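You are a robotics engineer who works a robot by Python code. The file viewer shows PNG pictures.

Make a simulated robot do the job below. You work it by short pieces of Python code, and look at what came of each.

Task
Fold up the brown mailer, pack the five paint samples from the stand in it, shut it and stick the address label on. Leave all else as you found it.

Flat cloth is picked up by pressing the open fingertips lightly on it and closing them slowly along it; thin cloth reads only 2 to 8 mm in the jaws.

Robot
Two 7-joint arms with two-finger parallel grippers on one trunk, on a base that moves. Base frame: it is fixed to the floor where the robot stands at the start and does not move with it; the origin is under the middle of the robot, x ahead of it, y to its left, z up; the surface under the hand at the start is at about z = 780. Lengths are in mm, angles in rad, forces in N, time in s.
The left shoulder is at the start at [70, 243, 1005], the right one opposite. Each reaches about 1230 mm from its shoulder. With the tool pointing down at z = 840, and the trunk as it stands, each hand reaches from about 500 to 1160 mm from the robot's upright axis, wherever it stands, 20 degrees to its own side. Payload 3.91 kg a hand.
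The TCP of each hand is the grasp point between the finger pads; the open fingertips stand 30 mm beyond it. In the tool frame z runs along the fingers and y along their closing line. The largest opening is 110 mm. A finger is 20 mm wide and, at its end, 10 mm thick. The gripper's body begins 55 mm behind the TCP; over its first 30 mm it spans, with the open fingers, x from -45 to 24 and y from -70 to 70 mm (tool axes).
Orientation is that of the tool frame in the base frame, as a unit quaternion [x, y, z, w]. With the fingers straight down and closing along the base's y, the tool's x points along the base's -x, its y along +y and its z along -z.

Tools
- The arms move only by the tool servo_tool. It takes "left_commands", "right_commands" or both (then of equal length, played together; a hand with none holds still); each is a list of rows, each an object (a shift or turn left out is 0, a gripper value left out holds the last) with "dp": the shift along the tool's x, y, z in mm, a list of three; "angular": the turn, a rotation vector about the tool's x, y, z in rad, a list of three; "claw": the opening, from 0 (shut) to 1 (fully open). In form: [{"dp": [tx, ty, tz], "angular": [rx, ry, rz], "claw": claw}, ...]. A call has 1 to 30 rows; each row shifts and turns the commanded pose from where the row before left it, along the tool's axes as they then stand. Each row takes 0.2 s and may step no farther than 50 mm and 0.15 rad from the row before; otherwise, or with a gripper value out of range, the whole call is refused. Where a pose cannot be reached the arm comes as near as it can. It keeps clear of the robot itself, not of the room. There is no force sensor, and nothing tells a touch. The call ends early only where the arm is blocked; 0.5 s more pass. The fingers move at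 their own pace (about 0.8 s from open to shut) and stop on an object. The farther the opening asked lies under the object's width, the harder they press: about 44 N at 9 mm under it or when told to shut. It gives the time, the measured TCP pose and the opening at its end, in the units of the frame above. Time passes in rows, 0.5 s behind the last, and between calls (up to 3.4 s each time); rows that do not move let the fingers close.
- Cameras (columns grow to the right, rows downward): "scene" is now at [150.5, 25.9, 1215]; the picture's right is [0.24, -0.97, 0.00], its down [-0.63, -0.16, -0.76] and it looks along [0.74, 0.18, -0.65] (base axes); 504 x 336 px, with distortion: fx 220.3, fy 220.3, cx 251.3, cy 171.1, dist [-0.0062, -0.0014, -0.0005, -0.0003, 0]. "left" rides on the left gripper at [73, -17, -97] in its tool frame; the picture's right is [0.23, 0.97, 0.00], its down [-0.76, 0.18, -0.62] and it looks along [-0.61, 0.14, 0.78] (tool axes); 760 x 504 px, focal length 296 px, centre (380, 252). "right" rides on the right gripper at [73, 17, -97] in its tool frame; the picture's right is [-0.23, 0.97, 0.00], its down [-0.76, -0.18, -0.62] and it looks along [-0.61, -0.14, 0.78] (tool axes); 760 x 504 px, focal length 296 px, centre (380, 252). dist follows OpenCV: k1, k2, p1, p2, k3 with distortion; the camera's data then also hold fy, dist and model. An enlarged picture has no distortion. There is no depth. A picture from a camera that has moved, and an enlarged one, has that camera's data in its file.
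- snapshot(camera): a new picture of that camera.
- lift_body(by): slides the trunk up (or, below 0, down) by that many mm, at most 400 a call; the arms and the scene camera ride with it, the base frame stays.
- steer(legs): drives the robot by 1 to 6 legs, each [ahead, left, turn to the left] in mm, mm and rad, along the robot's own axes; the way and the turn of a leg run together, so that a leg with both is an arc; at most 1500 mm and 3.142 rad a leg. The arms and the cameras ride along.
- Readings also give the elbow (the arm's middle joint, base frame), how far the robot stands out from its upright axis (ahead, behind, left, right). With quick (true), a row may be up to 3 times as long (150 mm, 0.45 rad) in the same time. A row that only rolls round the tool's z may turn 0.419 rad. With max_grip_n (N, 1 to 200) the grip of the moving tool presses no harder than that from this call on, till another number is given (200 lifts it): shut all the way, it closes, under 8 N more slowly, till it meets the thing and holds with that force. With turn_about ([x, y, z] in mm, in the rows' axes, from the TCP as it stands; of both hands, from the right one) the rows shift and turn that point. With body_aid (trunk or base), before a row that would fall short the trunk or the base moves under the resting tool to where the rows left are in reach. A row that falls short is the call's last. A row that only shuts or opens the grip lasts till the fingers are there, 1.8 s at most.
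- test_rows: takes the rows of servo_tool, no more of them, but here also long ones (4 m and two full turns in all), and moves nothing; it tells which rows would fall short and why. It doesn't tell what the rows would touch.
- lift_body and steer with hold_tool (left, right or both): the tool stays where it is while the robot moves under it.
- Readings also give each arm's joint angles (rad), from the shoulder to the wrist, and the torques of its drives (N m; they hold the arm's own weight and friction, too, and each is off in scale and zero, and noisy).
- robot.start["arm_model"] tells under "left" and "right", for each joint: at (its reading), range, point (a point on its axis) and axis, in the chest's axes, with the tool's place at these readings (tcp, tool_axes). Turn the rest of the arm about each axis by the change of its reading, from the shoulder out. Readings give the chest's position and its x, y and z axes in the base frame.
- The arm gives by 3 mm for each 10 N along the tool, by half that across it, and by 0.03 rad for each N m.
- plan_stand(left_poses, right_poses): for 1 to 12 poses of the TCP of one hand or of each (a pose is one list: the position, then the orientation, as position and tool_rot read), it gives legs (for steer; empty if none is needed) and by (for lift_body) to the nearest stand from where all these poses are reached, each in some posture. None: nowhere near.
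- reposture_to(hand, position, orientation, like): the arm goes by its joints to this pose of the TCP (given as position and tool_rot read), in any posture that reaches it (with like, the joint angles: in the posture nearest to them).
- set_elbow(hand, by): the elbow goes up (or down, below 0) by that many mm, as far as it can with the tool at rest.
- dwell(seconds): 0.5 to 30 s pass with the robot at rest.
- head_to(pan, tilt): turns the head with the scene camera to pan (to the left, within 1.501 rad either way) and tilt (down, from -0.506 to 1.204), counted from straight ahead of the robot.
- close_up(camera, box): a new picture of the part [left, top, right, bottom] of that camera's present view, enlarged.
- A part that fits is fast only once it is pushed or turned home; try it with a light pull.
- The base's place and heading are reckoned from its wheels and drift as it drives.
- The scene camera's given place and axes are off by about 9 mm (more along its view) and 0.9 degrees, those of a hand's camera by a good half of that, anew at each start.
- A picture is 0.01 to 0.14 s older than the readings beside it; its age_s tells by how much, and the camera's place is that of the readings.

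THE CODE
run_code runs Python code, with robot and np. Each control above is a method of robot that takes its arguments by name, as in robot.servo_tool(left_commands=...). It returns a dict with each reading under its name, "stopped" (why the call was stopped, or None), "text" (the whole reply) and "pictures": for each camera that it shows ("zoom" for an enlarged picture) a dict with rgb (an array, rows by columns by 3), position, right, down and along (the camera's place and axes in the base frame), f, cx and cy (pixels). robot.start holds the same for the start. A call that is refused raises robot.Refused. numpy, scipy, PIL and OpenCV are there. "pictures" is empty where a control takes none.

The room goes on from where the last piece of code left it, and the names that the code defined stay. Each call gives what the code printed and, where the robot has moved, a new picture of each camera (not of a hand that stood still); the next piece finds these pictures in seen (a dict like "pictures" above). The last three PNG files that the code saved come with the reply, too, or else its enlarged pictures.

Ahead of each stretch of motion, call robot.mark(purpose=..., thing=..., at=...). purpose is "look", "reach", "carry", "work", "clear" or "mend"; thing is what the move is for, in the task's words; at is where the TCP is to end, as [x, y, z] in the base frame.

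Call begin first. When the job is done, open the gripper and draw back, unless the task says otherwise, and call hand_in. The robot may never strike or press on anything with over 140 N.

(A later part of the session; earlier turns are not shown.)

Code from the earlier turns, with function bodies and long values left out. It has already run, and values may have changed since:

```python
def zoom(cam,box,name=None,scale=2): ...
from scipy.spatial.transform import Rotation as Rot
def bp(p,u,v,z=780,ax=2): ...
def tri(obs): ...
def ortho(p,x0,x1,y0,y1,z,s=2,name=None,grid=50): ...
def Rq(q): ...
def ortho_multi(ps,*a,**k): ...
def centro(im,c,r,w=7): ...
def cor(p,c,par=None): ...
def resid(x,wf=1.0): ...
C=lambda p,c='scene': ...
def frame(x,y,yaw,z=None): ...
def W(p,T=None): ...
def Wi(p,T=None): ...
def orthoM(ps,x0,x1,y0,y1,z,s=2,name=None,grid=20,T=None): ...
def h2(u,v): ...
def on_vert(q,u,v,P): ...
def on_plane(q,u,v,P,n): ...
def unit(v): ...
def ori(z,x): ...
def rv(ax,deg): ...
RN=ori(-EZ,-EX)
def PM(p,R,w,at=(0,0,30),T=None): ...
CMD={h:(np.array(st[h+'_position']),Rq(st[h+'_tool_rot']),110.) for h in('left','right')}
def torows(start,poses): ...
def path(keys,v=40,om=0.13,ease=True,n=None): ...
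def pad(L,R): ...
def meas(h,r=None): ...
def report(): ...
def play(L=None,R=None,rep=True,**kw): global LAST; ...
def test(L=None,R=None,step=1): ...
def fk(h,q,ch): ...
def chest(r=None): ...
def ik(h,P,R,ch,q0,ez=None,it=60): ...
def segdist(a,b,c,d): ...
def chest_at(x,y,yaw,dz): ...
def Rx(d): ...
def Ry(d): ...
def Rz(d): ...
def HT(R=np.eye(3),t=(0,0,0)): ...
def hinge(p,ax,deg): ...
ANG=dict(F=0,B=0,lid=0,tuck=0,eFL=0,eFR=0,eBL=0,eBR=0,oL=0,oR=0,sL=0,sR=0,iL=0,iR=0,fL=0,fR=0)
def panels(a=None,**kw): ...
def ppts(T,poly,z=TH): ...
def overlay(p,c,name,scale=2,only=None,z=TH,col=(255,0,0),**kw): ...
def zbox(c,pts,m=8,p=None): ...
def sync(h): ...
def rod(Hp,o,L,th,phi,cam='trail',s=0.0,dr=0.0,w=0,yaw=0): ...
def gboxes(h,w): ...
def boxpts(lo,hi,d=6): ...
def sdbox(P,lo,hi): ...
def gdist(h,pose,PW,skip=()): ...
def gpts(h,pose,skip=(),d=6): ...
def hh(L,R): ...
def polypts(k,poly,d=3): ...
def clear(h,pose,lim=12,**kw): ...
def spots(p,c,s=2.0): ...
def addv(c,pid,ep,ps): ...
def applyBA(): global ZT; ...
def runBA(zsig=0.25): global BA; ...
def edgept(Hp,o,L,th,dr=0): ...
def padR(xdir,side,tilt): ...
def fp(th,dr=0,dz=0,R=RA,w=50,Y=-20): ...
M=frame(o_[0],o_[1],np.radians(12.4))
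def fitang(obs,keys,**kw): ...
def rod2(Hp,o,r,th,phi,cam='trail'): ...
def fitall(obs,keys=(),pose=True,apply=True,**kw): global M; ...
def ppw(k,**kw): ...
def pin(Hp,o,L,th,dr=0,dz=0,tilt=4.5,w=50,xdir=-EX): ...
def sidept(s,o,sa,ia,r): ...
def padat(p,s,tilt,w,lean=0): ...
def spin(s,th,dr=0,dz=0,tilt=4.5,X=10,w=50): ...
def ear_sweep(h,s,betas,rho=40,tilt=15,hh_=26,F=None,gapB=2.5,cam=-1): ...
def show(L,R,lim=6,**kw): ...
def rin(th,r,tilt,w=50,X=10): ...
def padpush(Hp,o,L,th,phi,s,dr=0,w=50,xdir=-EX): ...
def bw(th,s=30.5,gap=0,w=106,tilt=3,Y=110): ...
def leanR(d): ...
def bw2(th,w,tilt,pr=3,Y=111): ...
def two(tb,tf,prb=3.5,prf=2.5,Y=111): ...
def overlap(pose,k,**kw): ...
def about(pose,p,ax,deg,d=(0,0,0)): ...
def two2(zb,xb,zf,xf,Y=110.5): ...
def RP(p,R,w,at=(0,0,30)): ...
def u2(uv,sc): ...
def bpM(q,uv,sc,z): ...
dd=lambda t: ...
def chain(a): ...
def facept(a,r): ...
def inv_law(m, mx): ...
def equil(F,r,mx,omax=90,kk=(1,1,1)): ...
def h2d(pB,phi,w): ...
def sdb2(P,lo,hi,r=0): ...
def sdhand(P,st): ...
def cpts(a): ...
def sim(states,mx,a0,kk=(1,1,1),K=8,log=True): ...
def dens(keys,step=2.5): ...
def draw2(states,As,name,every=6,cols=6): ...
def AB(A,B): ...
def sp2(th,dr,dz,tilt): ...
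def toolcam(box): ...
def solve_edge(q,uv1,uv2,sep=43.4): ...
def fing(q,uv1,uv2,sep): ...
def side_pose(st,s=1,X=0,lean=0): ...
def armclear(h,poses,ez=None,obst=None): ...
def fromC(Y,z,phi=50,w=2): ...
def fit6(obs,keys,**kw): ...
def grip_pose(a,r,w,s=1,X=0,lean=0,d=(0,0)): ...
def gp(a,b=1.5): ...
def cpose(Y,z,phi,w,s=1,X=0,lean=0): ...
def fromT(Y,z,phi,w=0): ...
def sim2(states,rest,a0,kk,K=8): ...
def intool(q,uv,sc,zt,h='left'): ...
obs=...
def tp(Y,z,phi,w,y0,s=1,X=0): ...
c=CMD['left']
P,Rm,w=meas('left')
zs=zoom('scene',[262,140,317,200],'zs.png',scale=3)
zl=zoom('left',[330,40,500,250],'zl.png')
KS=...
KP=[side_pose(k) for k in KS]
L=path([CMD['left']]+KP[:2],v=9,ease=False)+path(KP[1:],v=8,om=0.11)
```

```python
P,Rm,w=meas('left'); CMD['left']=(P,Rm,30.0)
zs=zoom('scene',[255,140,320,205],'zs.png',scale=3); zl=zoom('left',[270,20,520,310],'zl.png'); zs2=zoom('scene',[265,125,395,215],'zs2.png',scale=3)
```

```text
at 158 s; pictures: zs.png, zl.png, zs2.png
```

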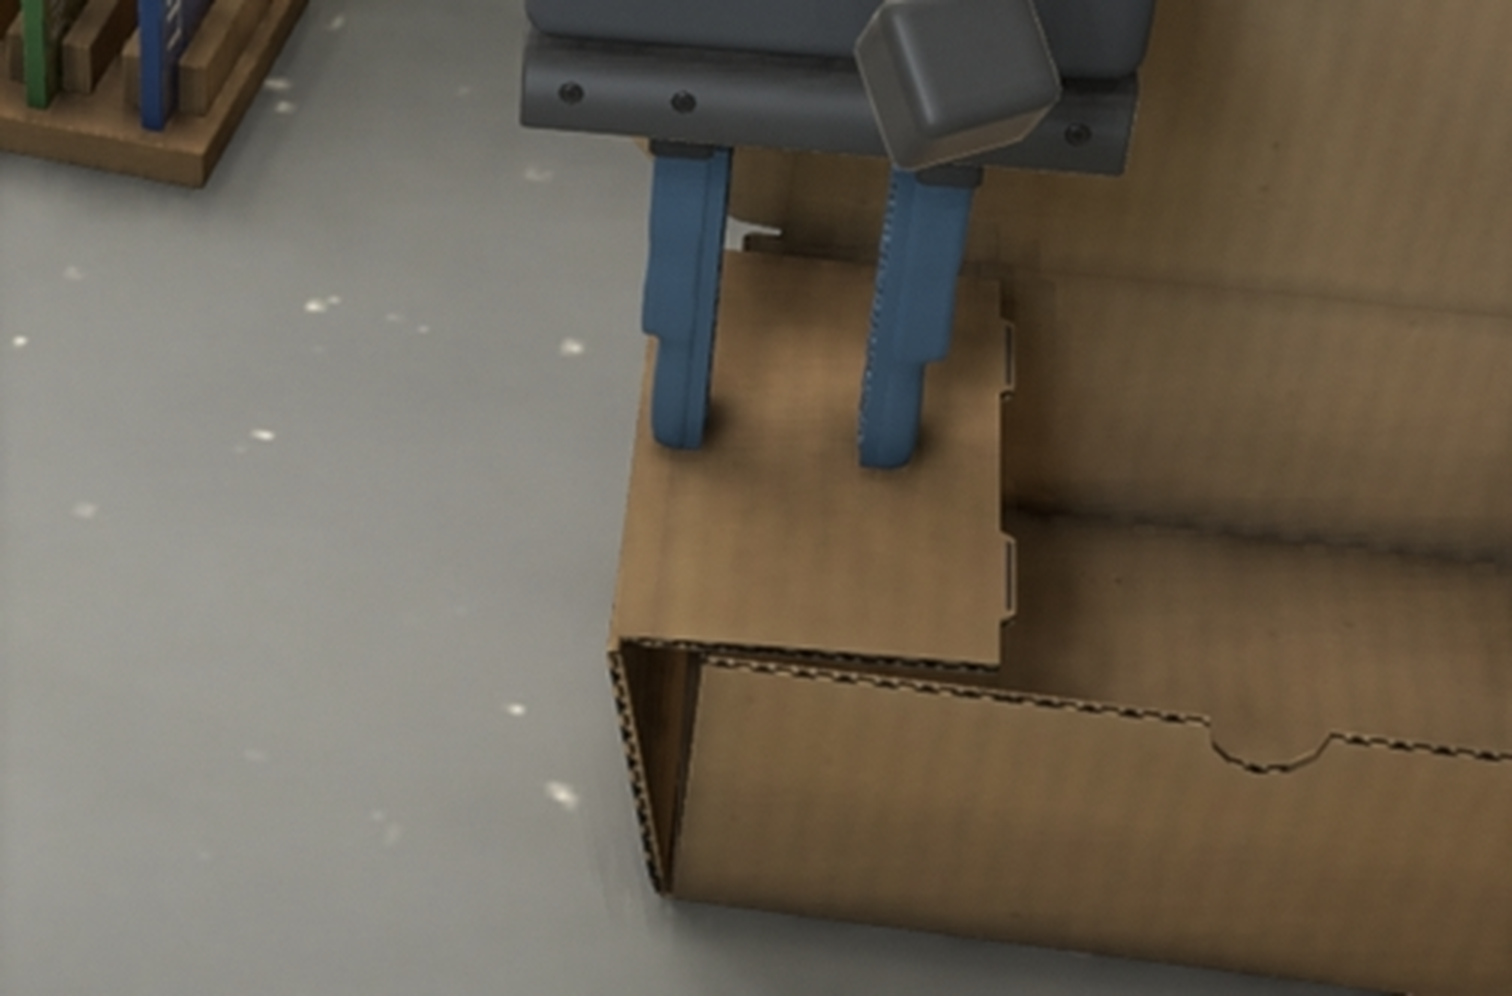

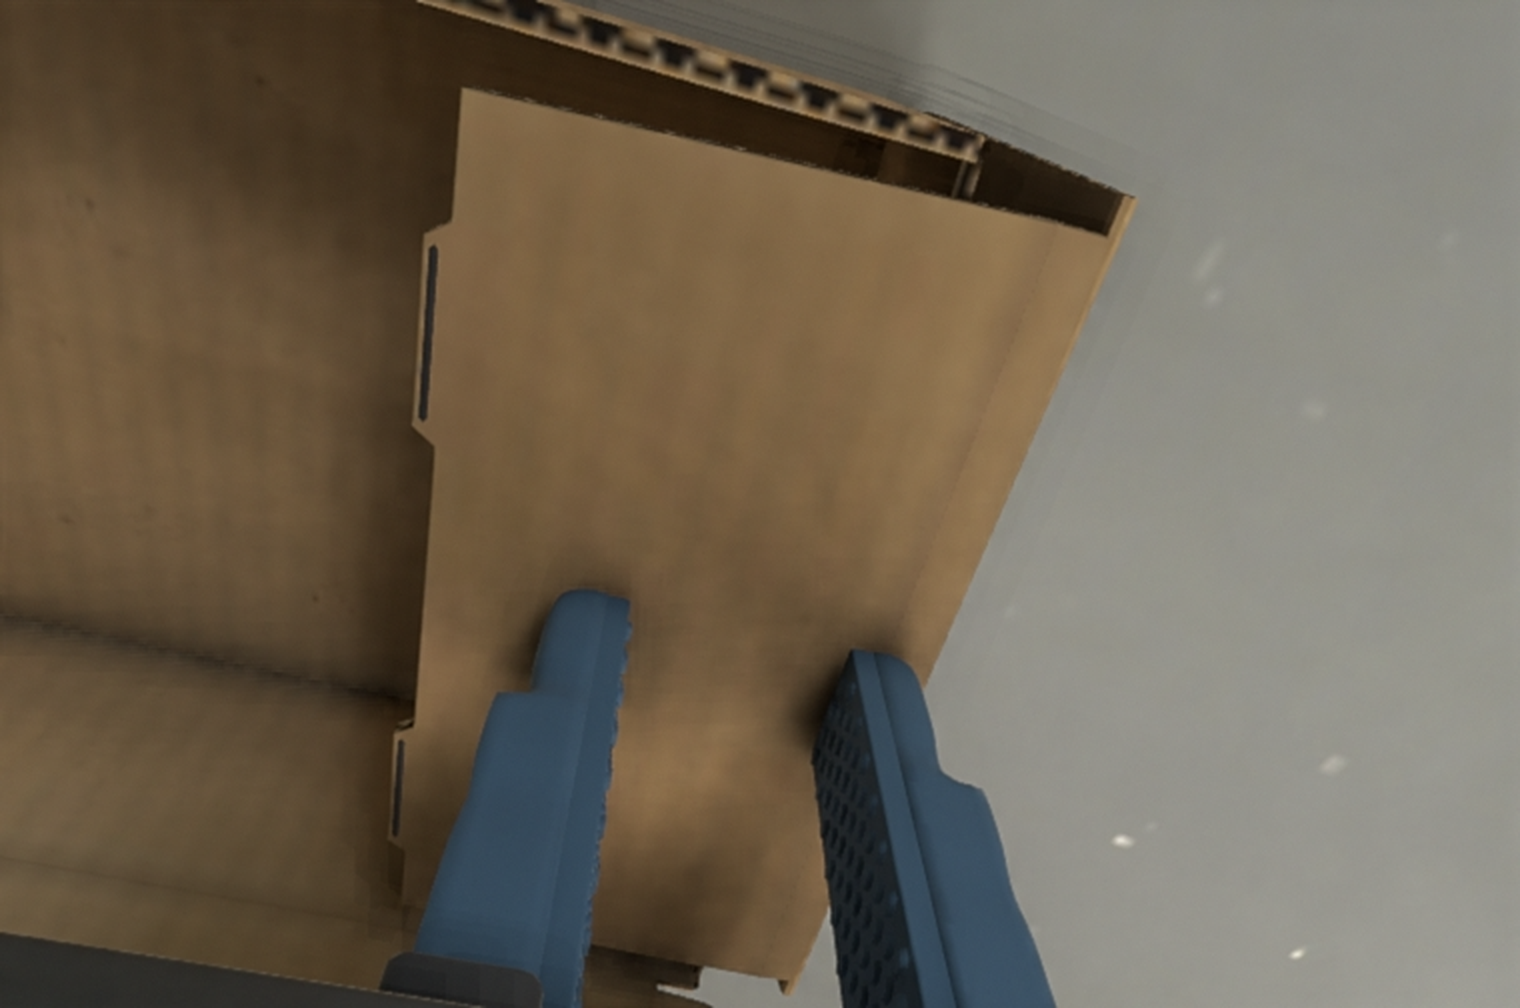

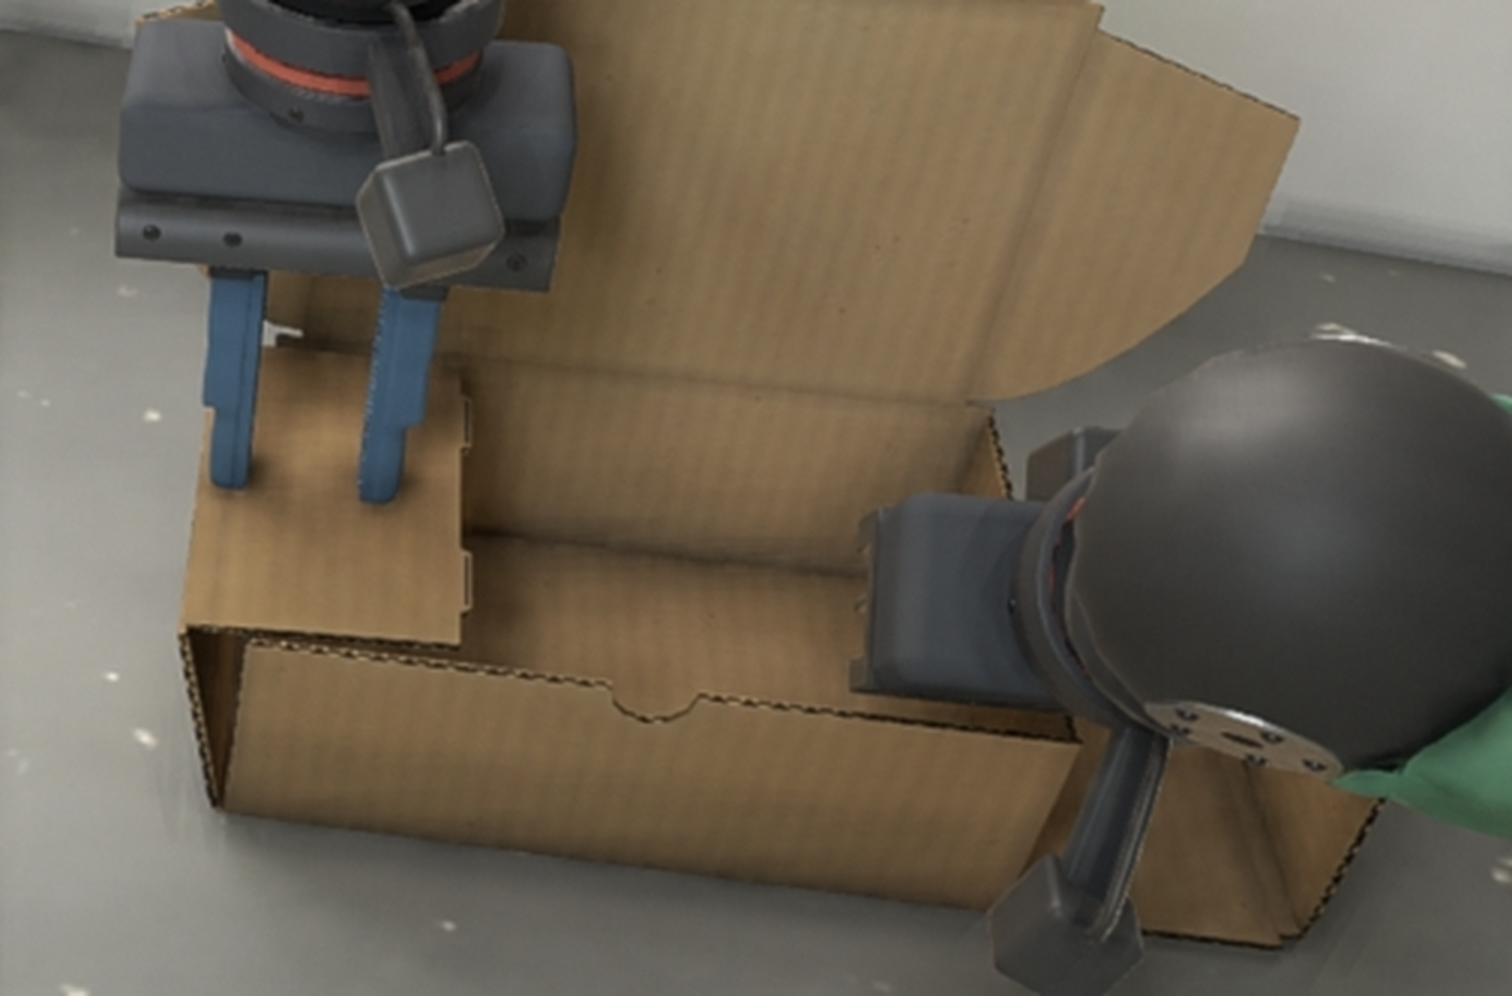

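```python
r=robot.snapshot(camera='left'); 
if 'left_position' in r: print(Wi(np.array(r['left_position'])+30*Rq(r['left_tool_rot'])[:,2]).round(1), r['left_width'], Wi(np.array(r['right_position'])+30*Rq(r['right_tool_rot'])[:,2]).round(1))
else: print(r.keys())
P,Rm,w=CMD['left']; print(Wi(P+Rm@np.array([0,-15.4,30])),np.degrees(Rot.from_matrix((M[:3,:3]@RN).T@Rm).as_rotvec()))
obs=[(zs,'scene','F',(-133,105.4,1.4),(703,659),3),(zs,'scene','oL',(-68,108.5,1.4),(664,893),3),(zs,'scene','oL',(-68,176.2,1.4),(614,652),3),(zs,'scene','iL',(-61,248.6,0),(999,662),3),(zs,'scene','iL',(61,248.6,0),(999,281),3),(zs,'scene','F',(-133,12,1.4),(1210,720),3),(zs,'scene','F',(-133,-12,1.4),(1332,738),3),
(zs2,'scene','F',(-133,-105.4,1.4),(1079,744),3),(zs2,'scene','B',(133,-105.4,1.4),(991,413),3),(zs2,'scene','oR',(-68,-176.2,2.8),(1281,942),3),
(zl,'left','oL',(-68,176.2,0),(1135,198),2),(zl,'left','F',(-133,105.4,1.4),(978,148),2),(zl,'left','iL',(-61,248.6,0),(463,89),2),(zl,'left','oL',(68,176.2,0),(793,992),2)]
fitall(obs,keys=['oL','iL','F','B'],oL=79,sL=97,iL=3)
```

```text
dict_keys(['stopped', 'text', 'taken', 'pictures'])
[ 3.60309176 78.4026793  69.78377023] [ 1.03759031  0.0270992  -0.31207853]
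shift [ 1.1  -0.41  0.34] {'oL': 78.3, 'iL': 4.4, 'F': 88.7, 'B': 88.4} res [ 0.5  1.  -0.8  0.6  0.7  0.5  0.1  0.4 -0.1 -0.3 -1.   0.6  0.8  0.1  0.4 -0.5  0.4 -0.1 -0.   0.2  0.2  0.3  0.5  0.9  0.   0.4  0.3  0.6]
M [879.5 -81.7] 16.01
at 158 s; pictures: none, as the robot has not moved
```

```python
ANG.update(sL=97)
KS=[(79,71.5,-12,32),(79,71.5,-10,58),(79,70.5,3,59),(77,69,14,59)]
KP=[side_pose(k,X=2) for k in KS]
L=path([CMD['left'],KP[0]],om=0.12,ease=False)+path(KP[:2],n=3,ease=False)+path(KP[1:],om=0.12,ease=False)
print(len(L),[round(p[2]) for p in L])
robot.mark(purpose='mend',thing='left side wall of the mailer',at=L[-1][0].tolist())
play(L=L)
zs=zoom('scene',[255,140,320,205],'zs.png',scale=3)
```

```text
9 [31, 32, 41, 49, 58, 58, 59, 59, 59]
left tipM [  1.2 105.2  62.9] err(M) [-0.9  0.3  0.8] rot [-1.5 -0.1  0.1] w 58.6 elbow [ 537.  485. 1089.] q [ 1.53  0.72 -1.62  1.95  1.58 -1.25  1.3 ]
right tipM [  15.  -104.4   18.9] err(M) [2.4 0.8 3.6] rot [ 2.7 -0.6 -0.2] w 2.3 elbow [ 699. -713.  986.] q [ 1.22  0.88 -1.46  2.18 -2.53  1.33 -1.86]
at 161 s; pictures: scene, left, zs.png
```

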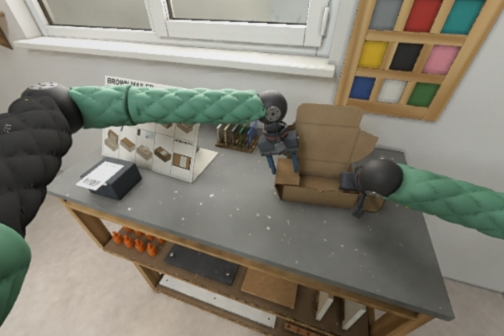

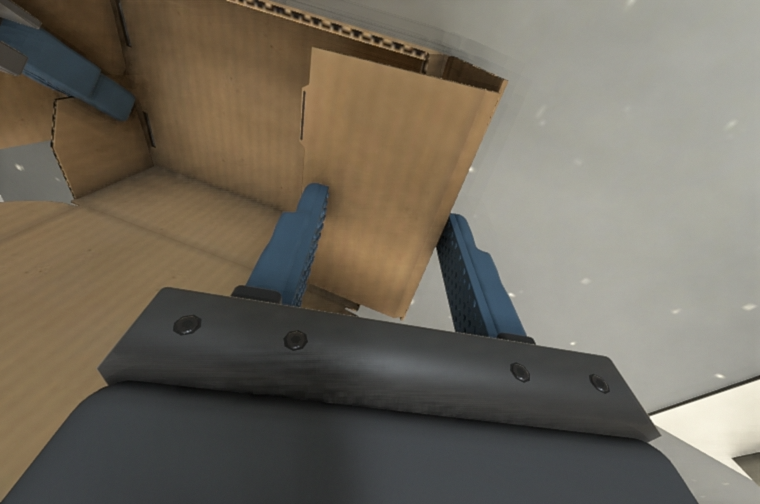

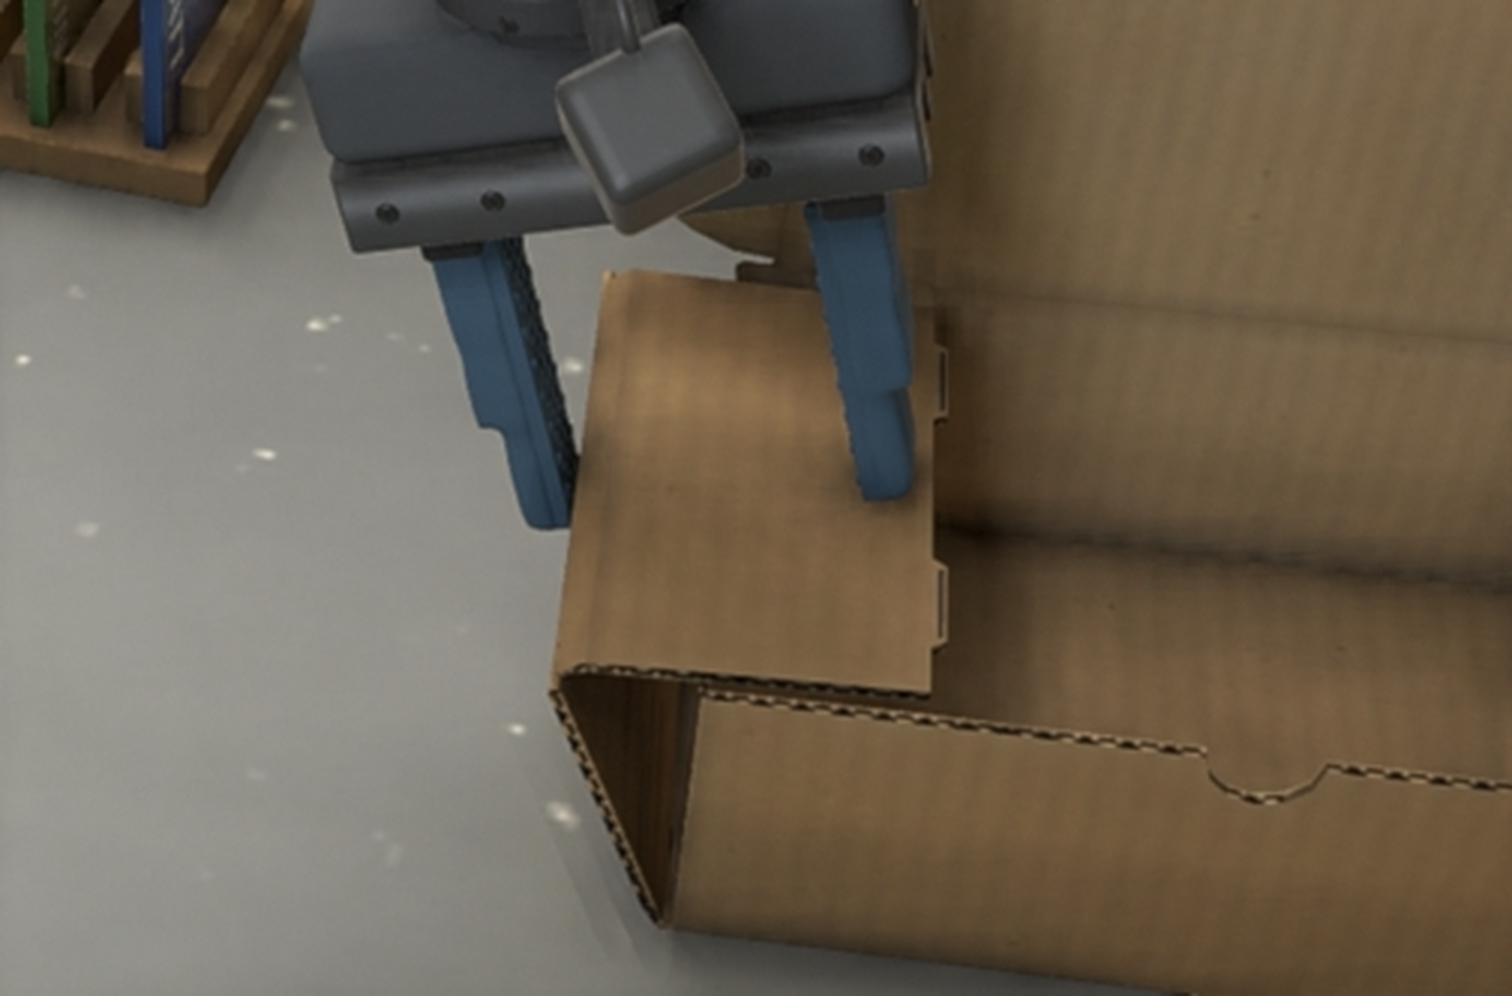

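```python
def errM(h): P,Rm,w=meas(h); return M[:3,:3].T@(P-CMD[h][0])
KS=[AB((121,55),(69,72.5)),AB((110.5,53),(63,70)),AB((110.5,48),(66,56))]
L=path([CMD['left']]+[side_pose(k,X=1) for k in KS],v=7,om=0.1,ease=False)
robot.mark(purpose='work',thing='left inner side panel of the mailer',at=side_pose(AB((110.3,35),(80,36)))[0].tolist())
play(L=L)
if abs(errM('left')[2])<5:
    KS=[AB((110.5,42),(71,45)),AB((110.3,35),(80,36))]
    play(L=path([CMD['left']]+[side_pose(k,X=1) for k in KS],v=7,om=0.1,ease=False))
zs=zoom('scene',[262,140,317,200],'zs.png',scale=3); zl=zoom('left',[270,20,500,280],'zl.png')
```

```text
left tipM [-1.4 91.7 50.4] err(M) [-2.5  3.9 -1.7] rot [-1.  -0.1  0.3] w 45.4 elbow [ 560.  464. 1096.] q [ 1.56  0.66 -1.66  1.93  1.57 -1.3   1.35]
right tipM [  14.4 -105.6   18.1] err(M) [ 1.7 -0.5  2.7] rot [ 2.9 -0.7  0. ] w 2.3 elbow [ 701. -715.  983.] q [ 1.23  0.88 -1.46  2.18 -2.53  1.34 -1.86]
left tipM [-2.1 97.8 34.5] err(M) [-3.3  3.2 -1. ] rot [-1.1 -0.4 -0. ] w 30.9 elbow [ 581.  444. 1107.] q [ 1.58  0.61 -1.71  1.91  1.53 -1.39  1.38]
right tipM [  14.4 -105.9   18. ] err(M) [ 1.7 -0.7  2.7] rot [ 2.9 -0.6 -0.2] w 2.3 elbow [ 701. -715.  983.] q [ 1.23  0.88 -1.46  2.18 -2.52  1.34 -1.86]
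at 164 s; pictures: scene, left, zs.png, zl.png
```

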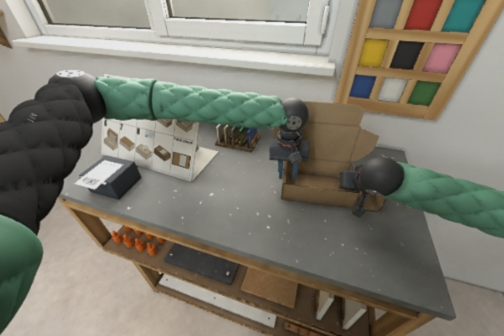

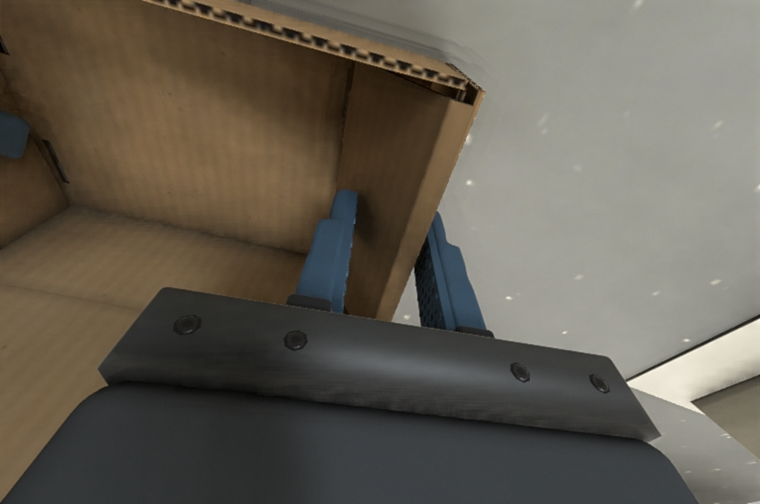

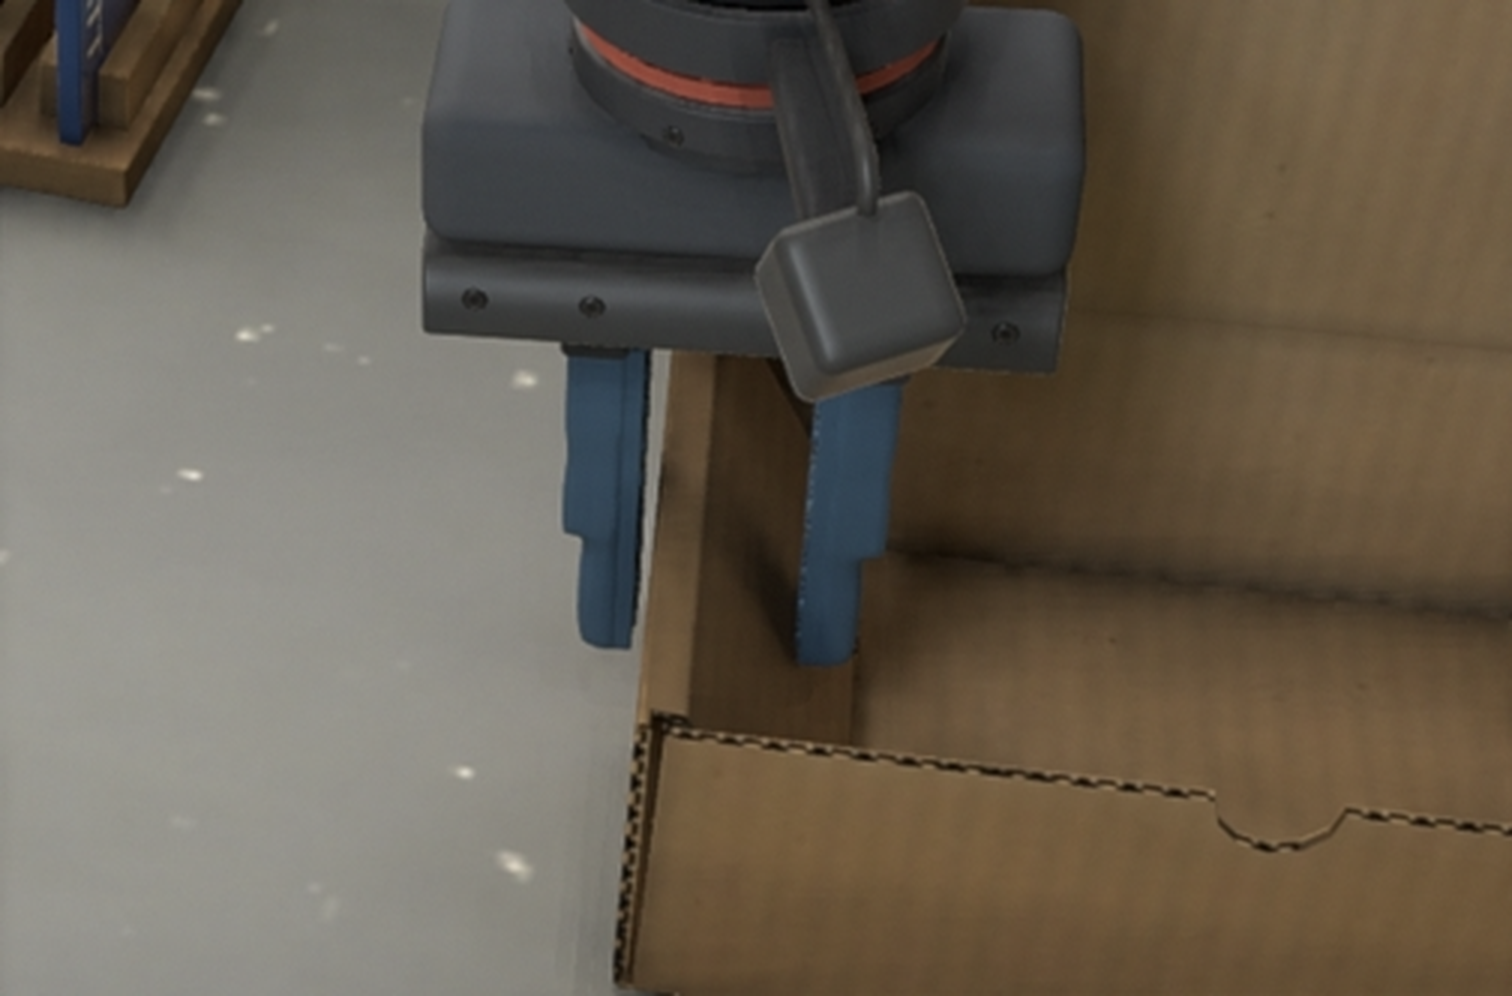

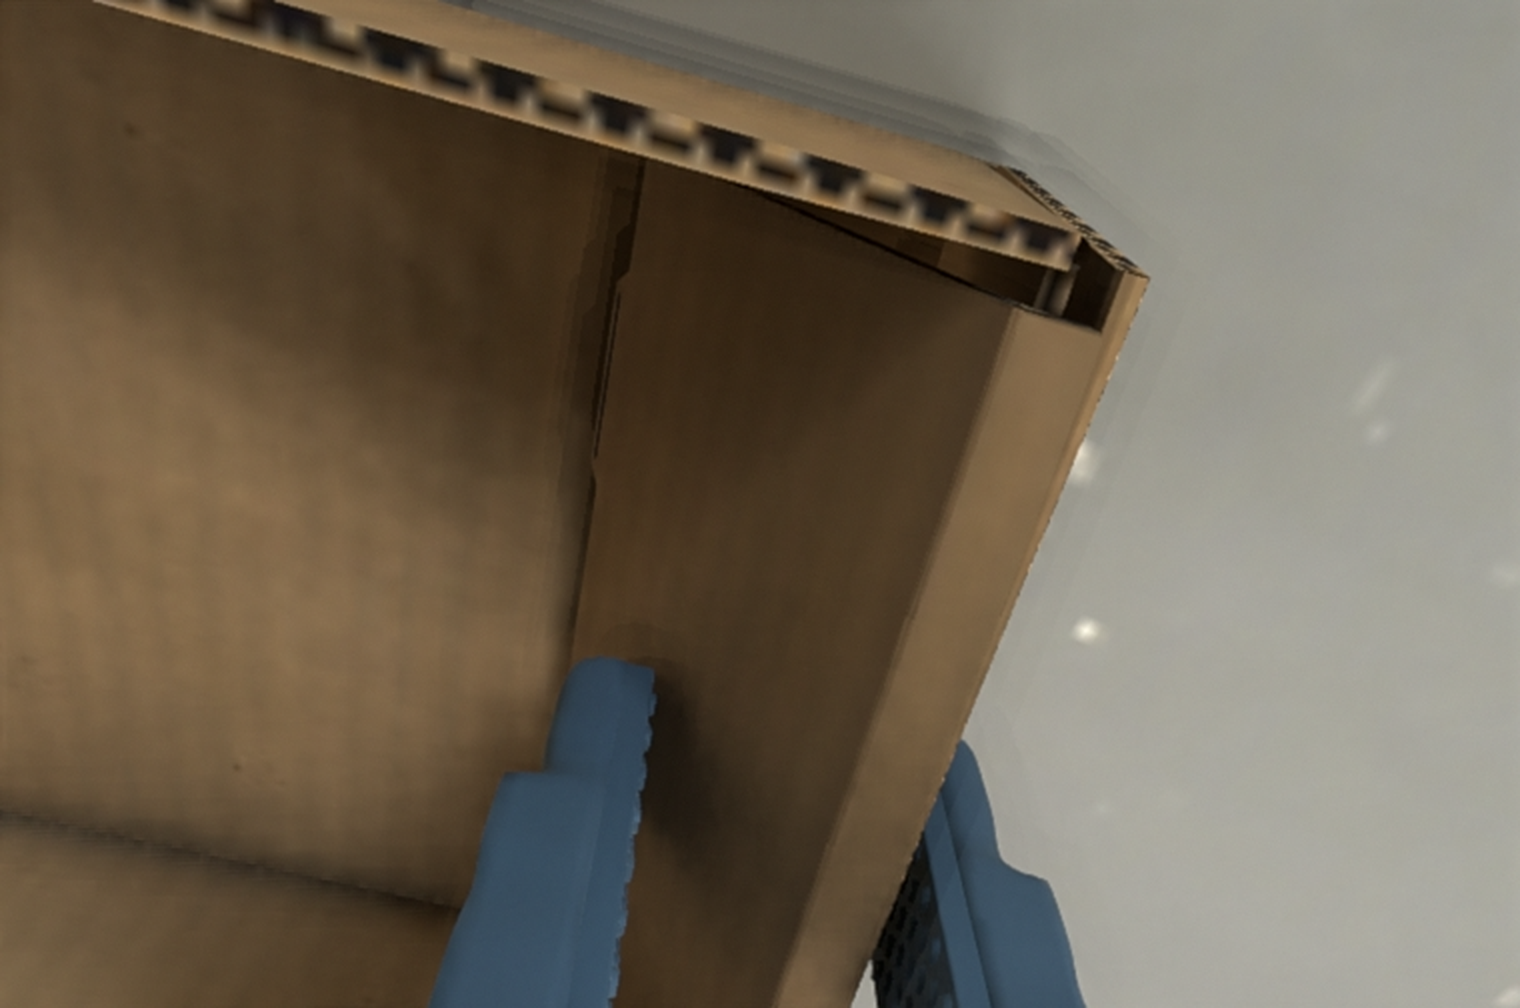

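```python
P,Rm,w=meas('left'); CMD['left']=(P-np.array([0,0,0.5]),Rm,30.3)
L=[cpose(98.5,34,0,24),cpose(101,34,0,18),cpose(103.5,34,0,12),cpose(105,33.5,0,5),cpose(105,33,0,0),cpose(105,33,0,0)]
robot.mark(purpose='work',thing='left side wall of the mailer',at=L[-1][0].tolist())
play(L=L)
zs=zoom('scene',[262,140,317,200],'zs.png',scale=3); zl=zoom('left',[270,20,500,280],'zl.png')
```

```text
left tipM [  0.6 105.4  35.6] err(M) [0.7 0.4 2.6] rot [0.  0.1 0.1] w 8.6 elbow [ 583.  442. 1108.] q [ 1.59  0.6  -1.72  1.9   1.54 -1.44  1.38]
right tipM [  14.3 -106.    17.9] err(M) [ 1.7 -0.7  2.6] rot [ 2.8 -0.6 -0.3] w 2.3 elbow [ 701. -715.  983.] q [ 1.23  0.88 -1.46  2.18 -2.52  1.34 -1.86]
at 166 s; pictures: scene, left, zs.png, zl.png
```

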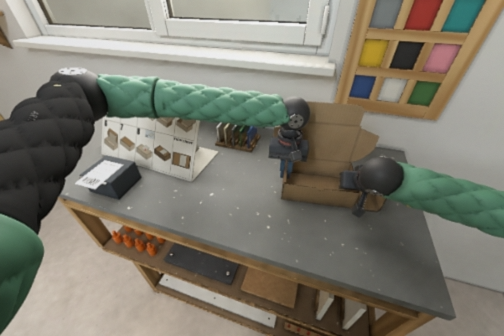

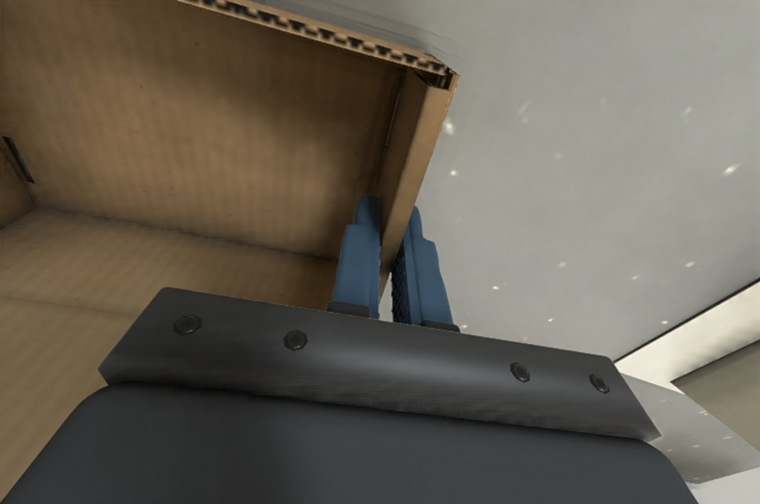

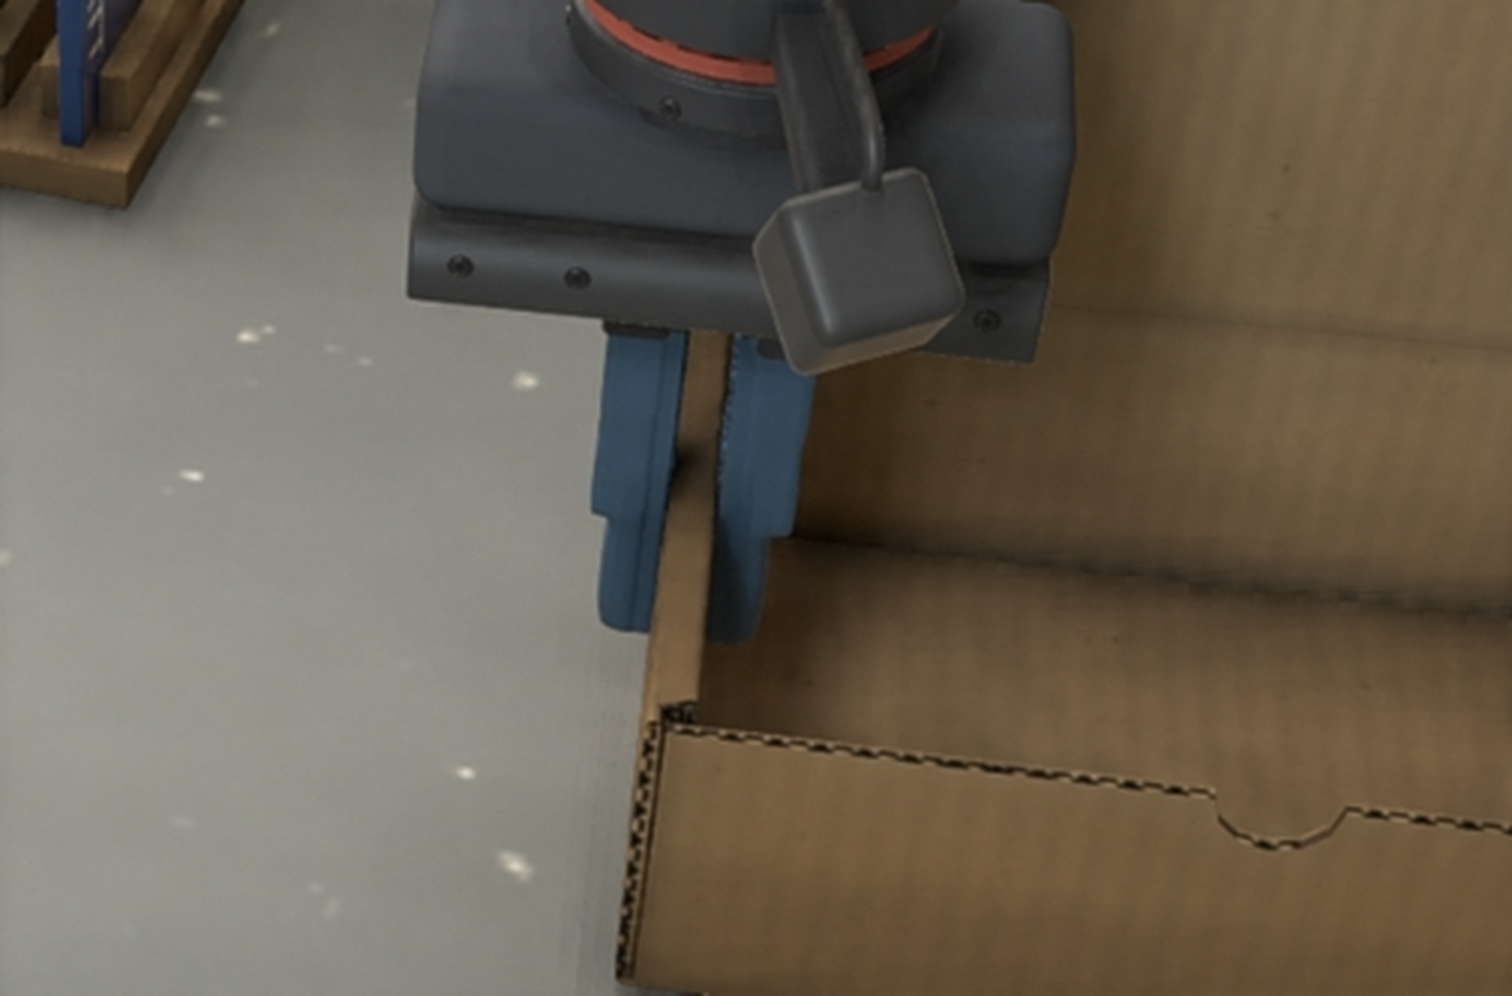

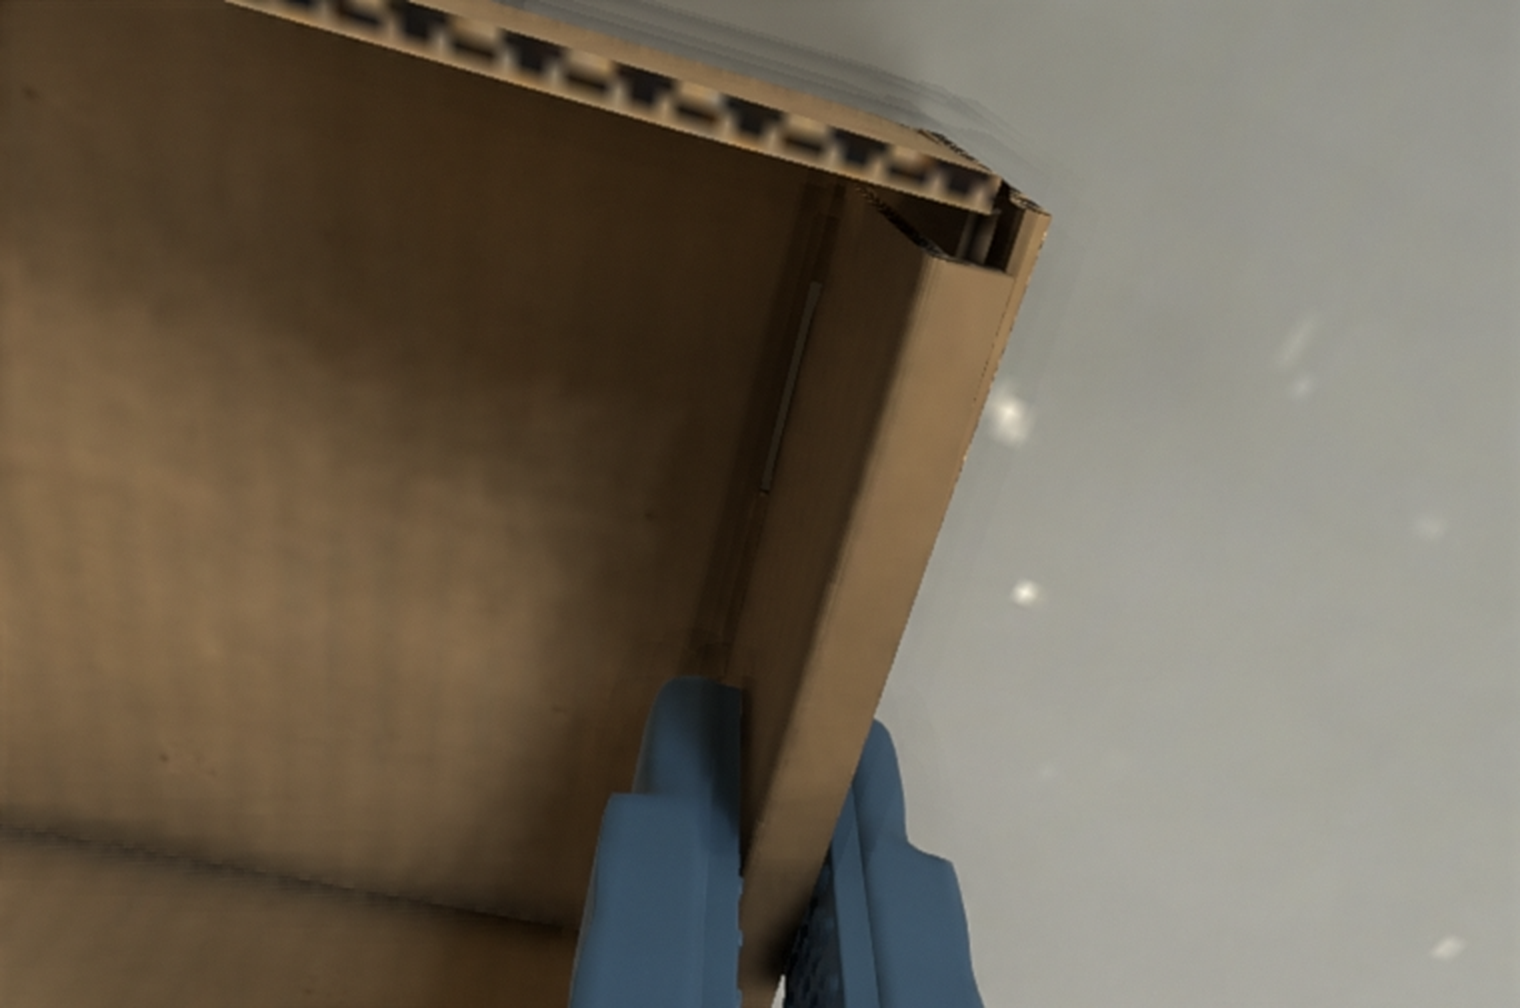

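```python
L=[cpose(105,34,0,10.5)]*2
robot.mark(purpose='work',thing='left side wall of the mailer',at=L[-1][0].tolist())
play(L=L)
zs=zoom('scene',[275,172,300,195],'zs.png',scale=3); zl=zoom('left',[370,40,470,170],'zl.png')
```

```text
left tipM [ -0.4 104.8  33.2] err(M) [-0.2 -0.4 -0.8] rot [0.3 0.4 0.1] w 10.6 elbow [ 584.  443. 1106.] q [ 1.59  0.6  -1.72  1.9   1.54 -1.44  1.38]
right tipM [  14.4 -106.    18. ] err(M) [ 1.7 -0.7  2.6] rot [ 2.9 -0.7 -0.2] w 2.3 elbow [ 701. -715.  983.] q [ 1.23  0.88 -1.46  2.18 -2.52  1.34 -1.86]
at 167 s; pictures: scene, zs.png, zl.png
```

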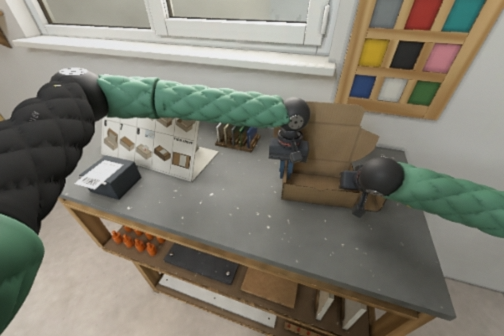

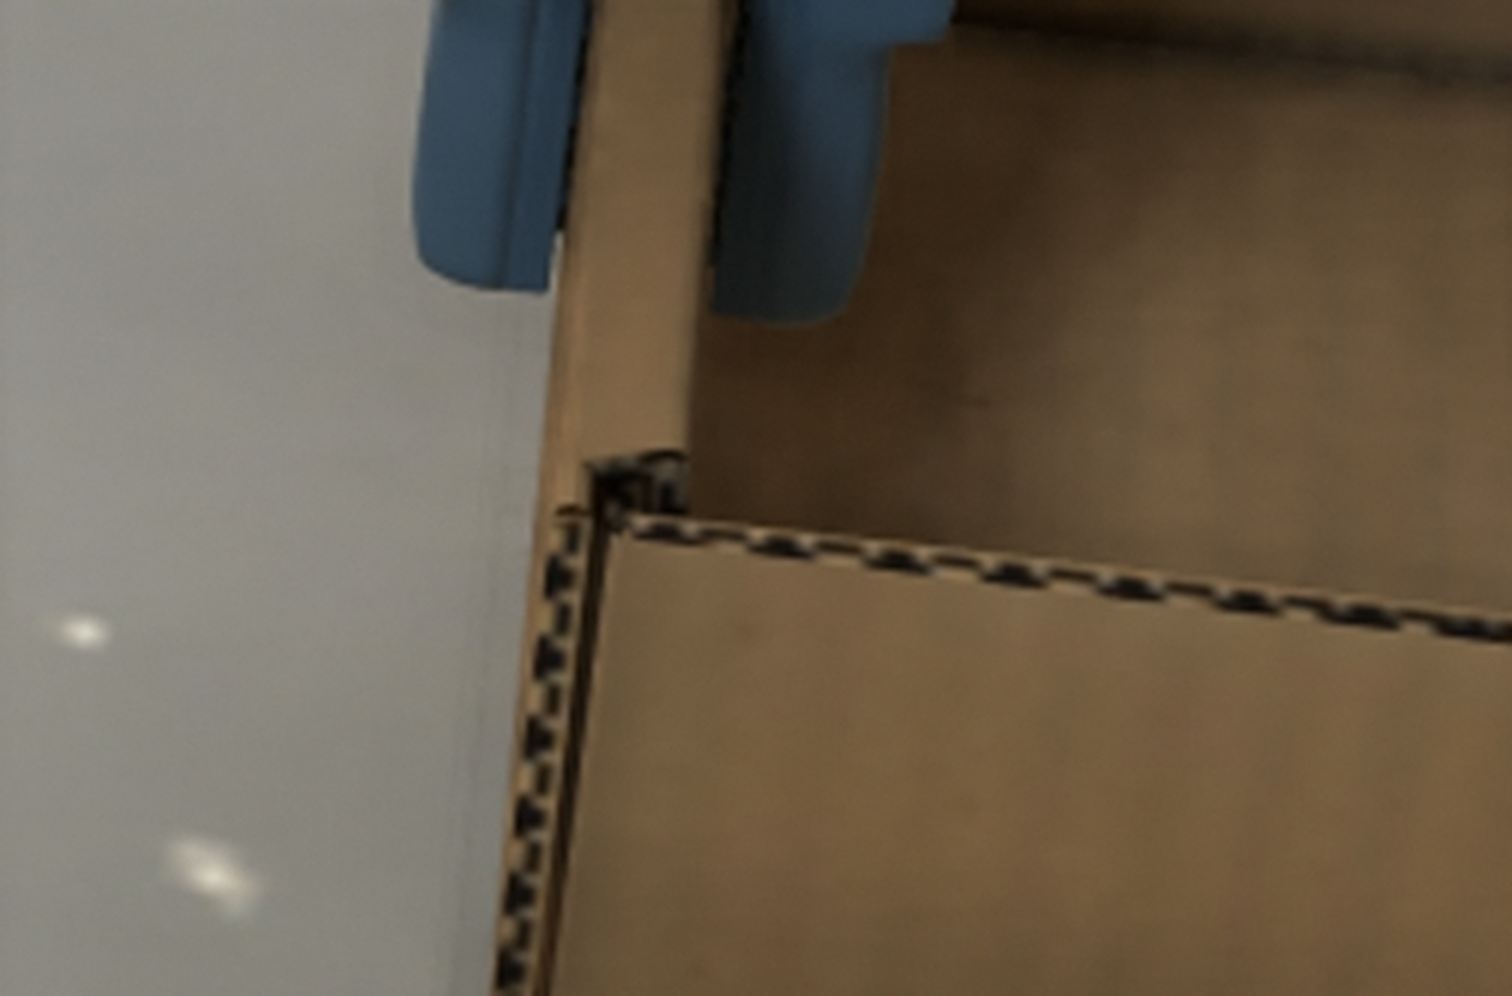

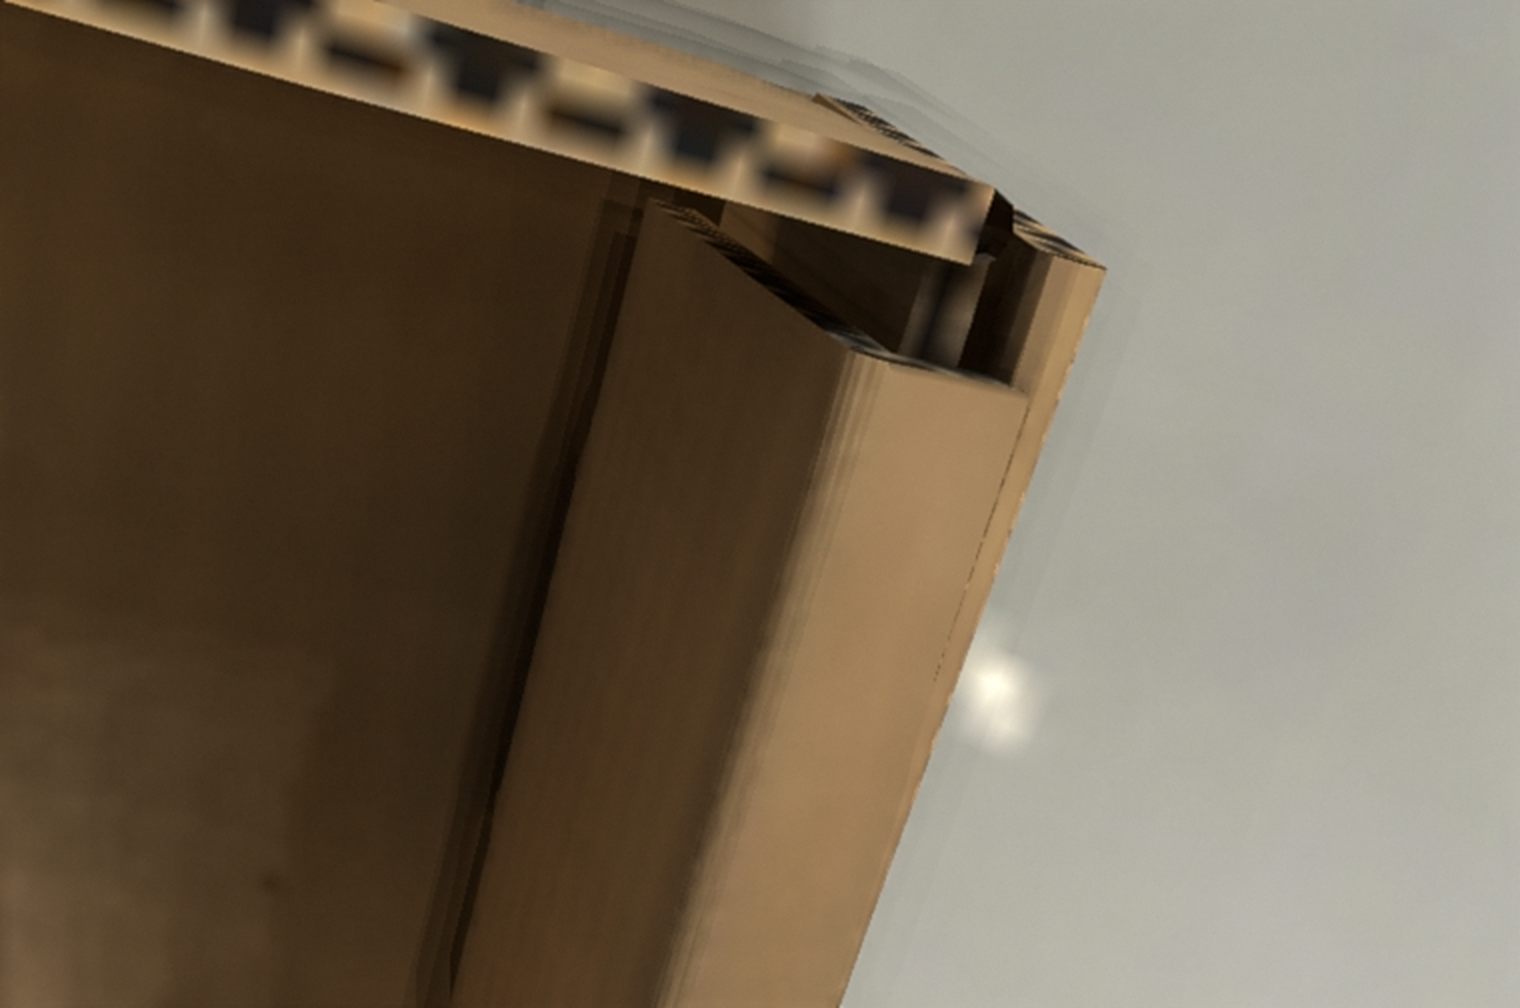

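```python
L=[cpose(105,34,0,14),cpose(105,34,0,18)]
robot.mark(purpose='work',thing='left side wall of the mailer',at=L[-1][0].tolist())
play(L=L)
zs=zoom('scene',[275,172,300,195],'zs.png',scale=3); zl=zoom('left',[330,40,470,240],'zl.png')
```

```text
left tipM [ -0.7 104.8  33. ] err(M) [-0.5 -0.5 -1. ] rot [0.5 0.4 0.2] w 17.5 elbow [ 584.  443. 1106.] q [ 1.59  0.6  -1.72  1.9   1.54 -1.44  1.38]
right tipM [  14.3 -105.9   18. ] err(M) [ 1.6 -0.7  2.6] rot [ 2.9 -0.7 -0.2] w 2.3 elbow [ 701. -715.  983.] q [ 1.23  0.88 -1.46  2.18 -2.52  1.34 -1.86]
at 167 s; pictures: scene, left, zs.png, zl.png
```

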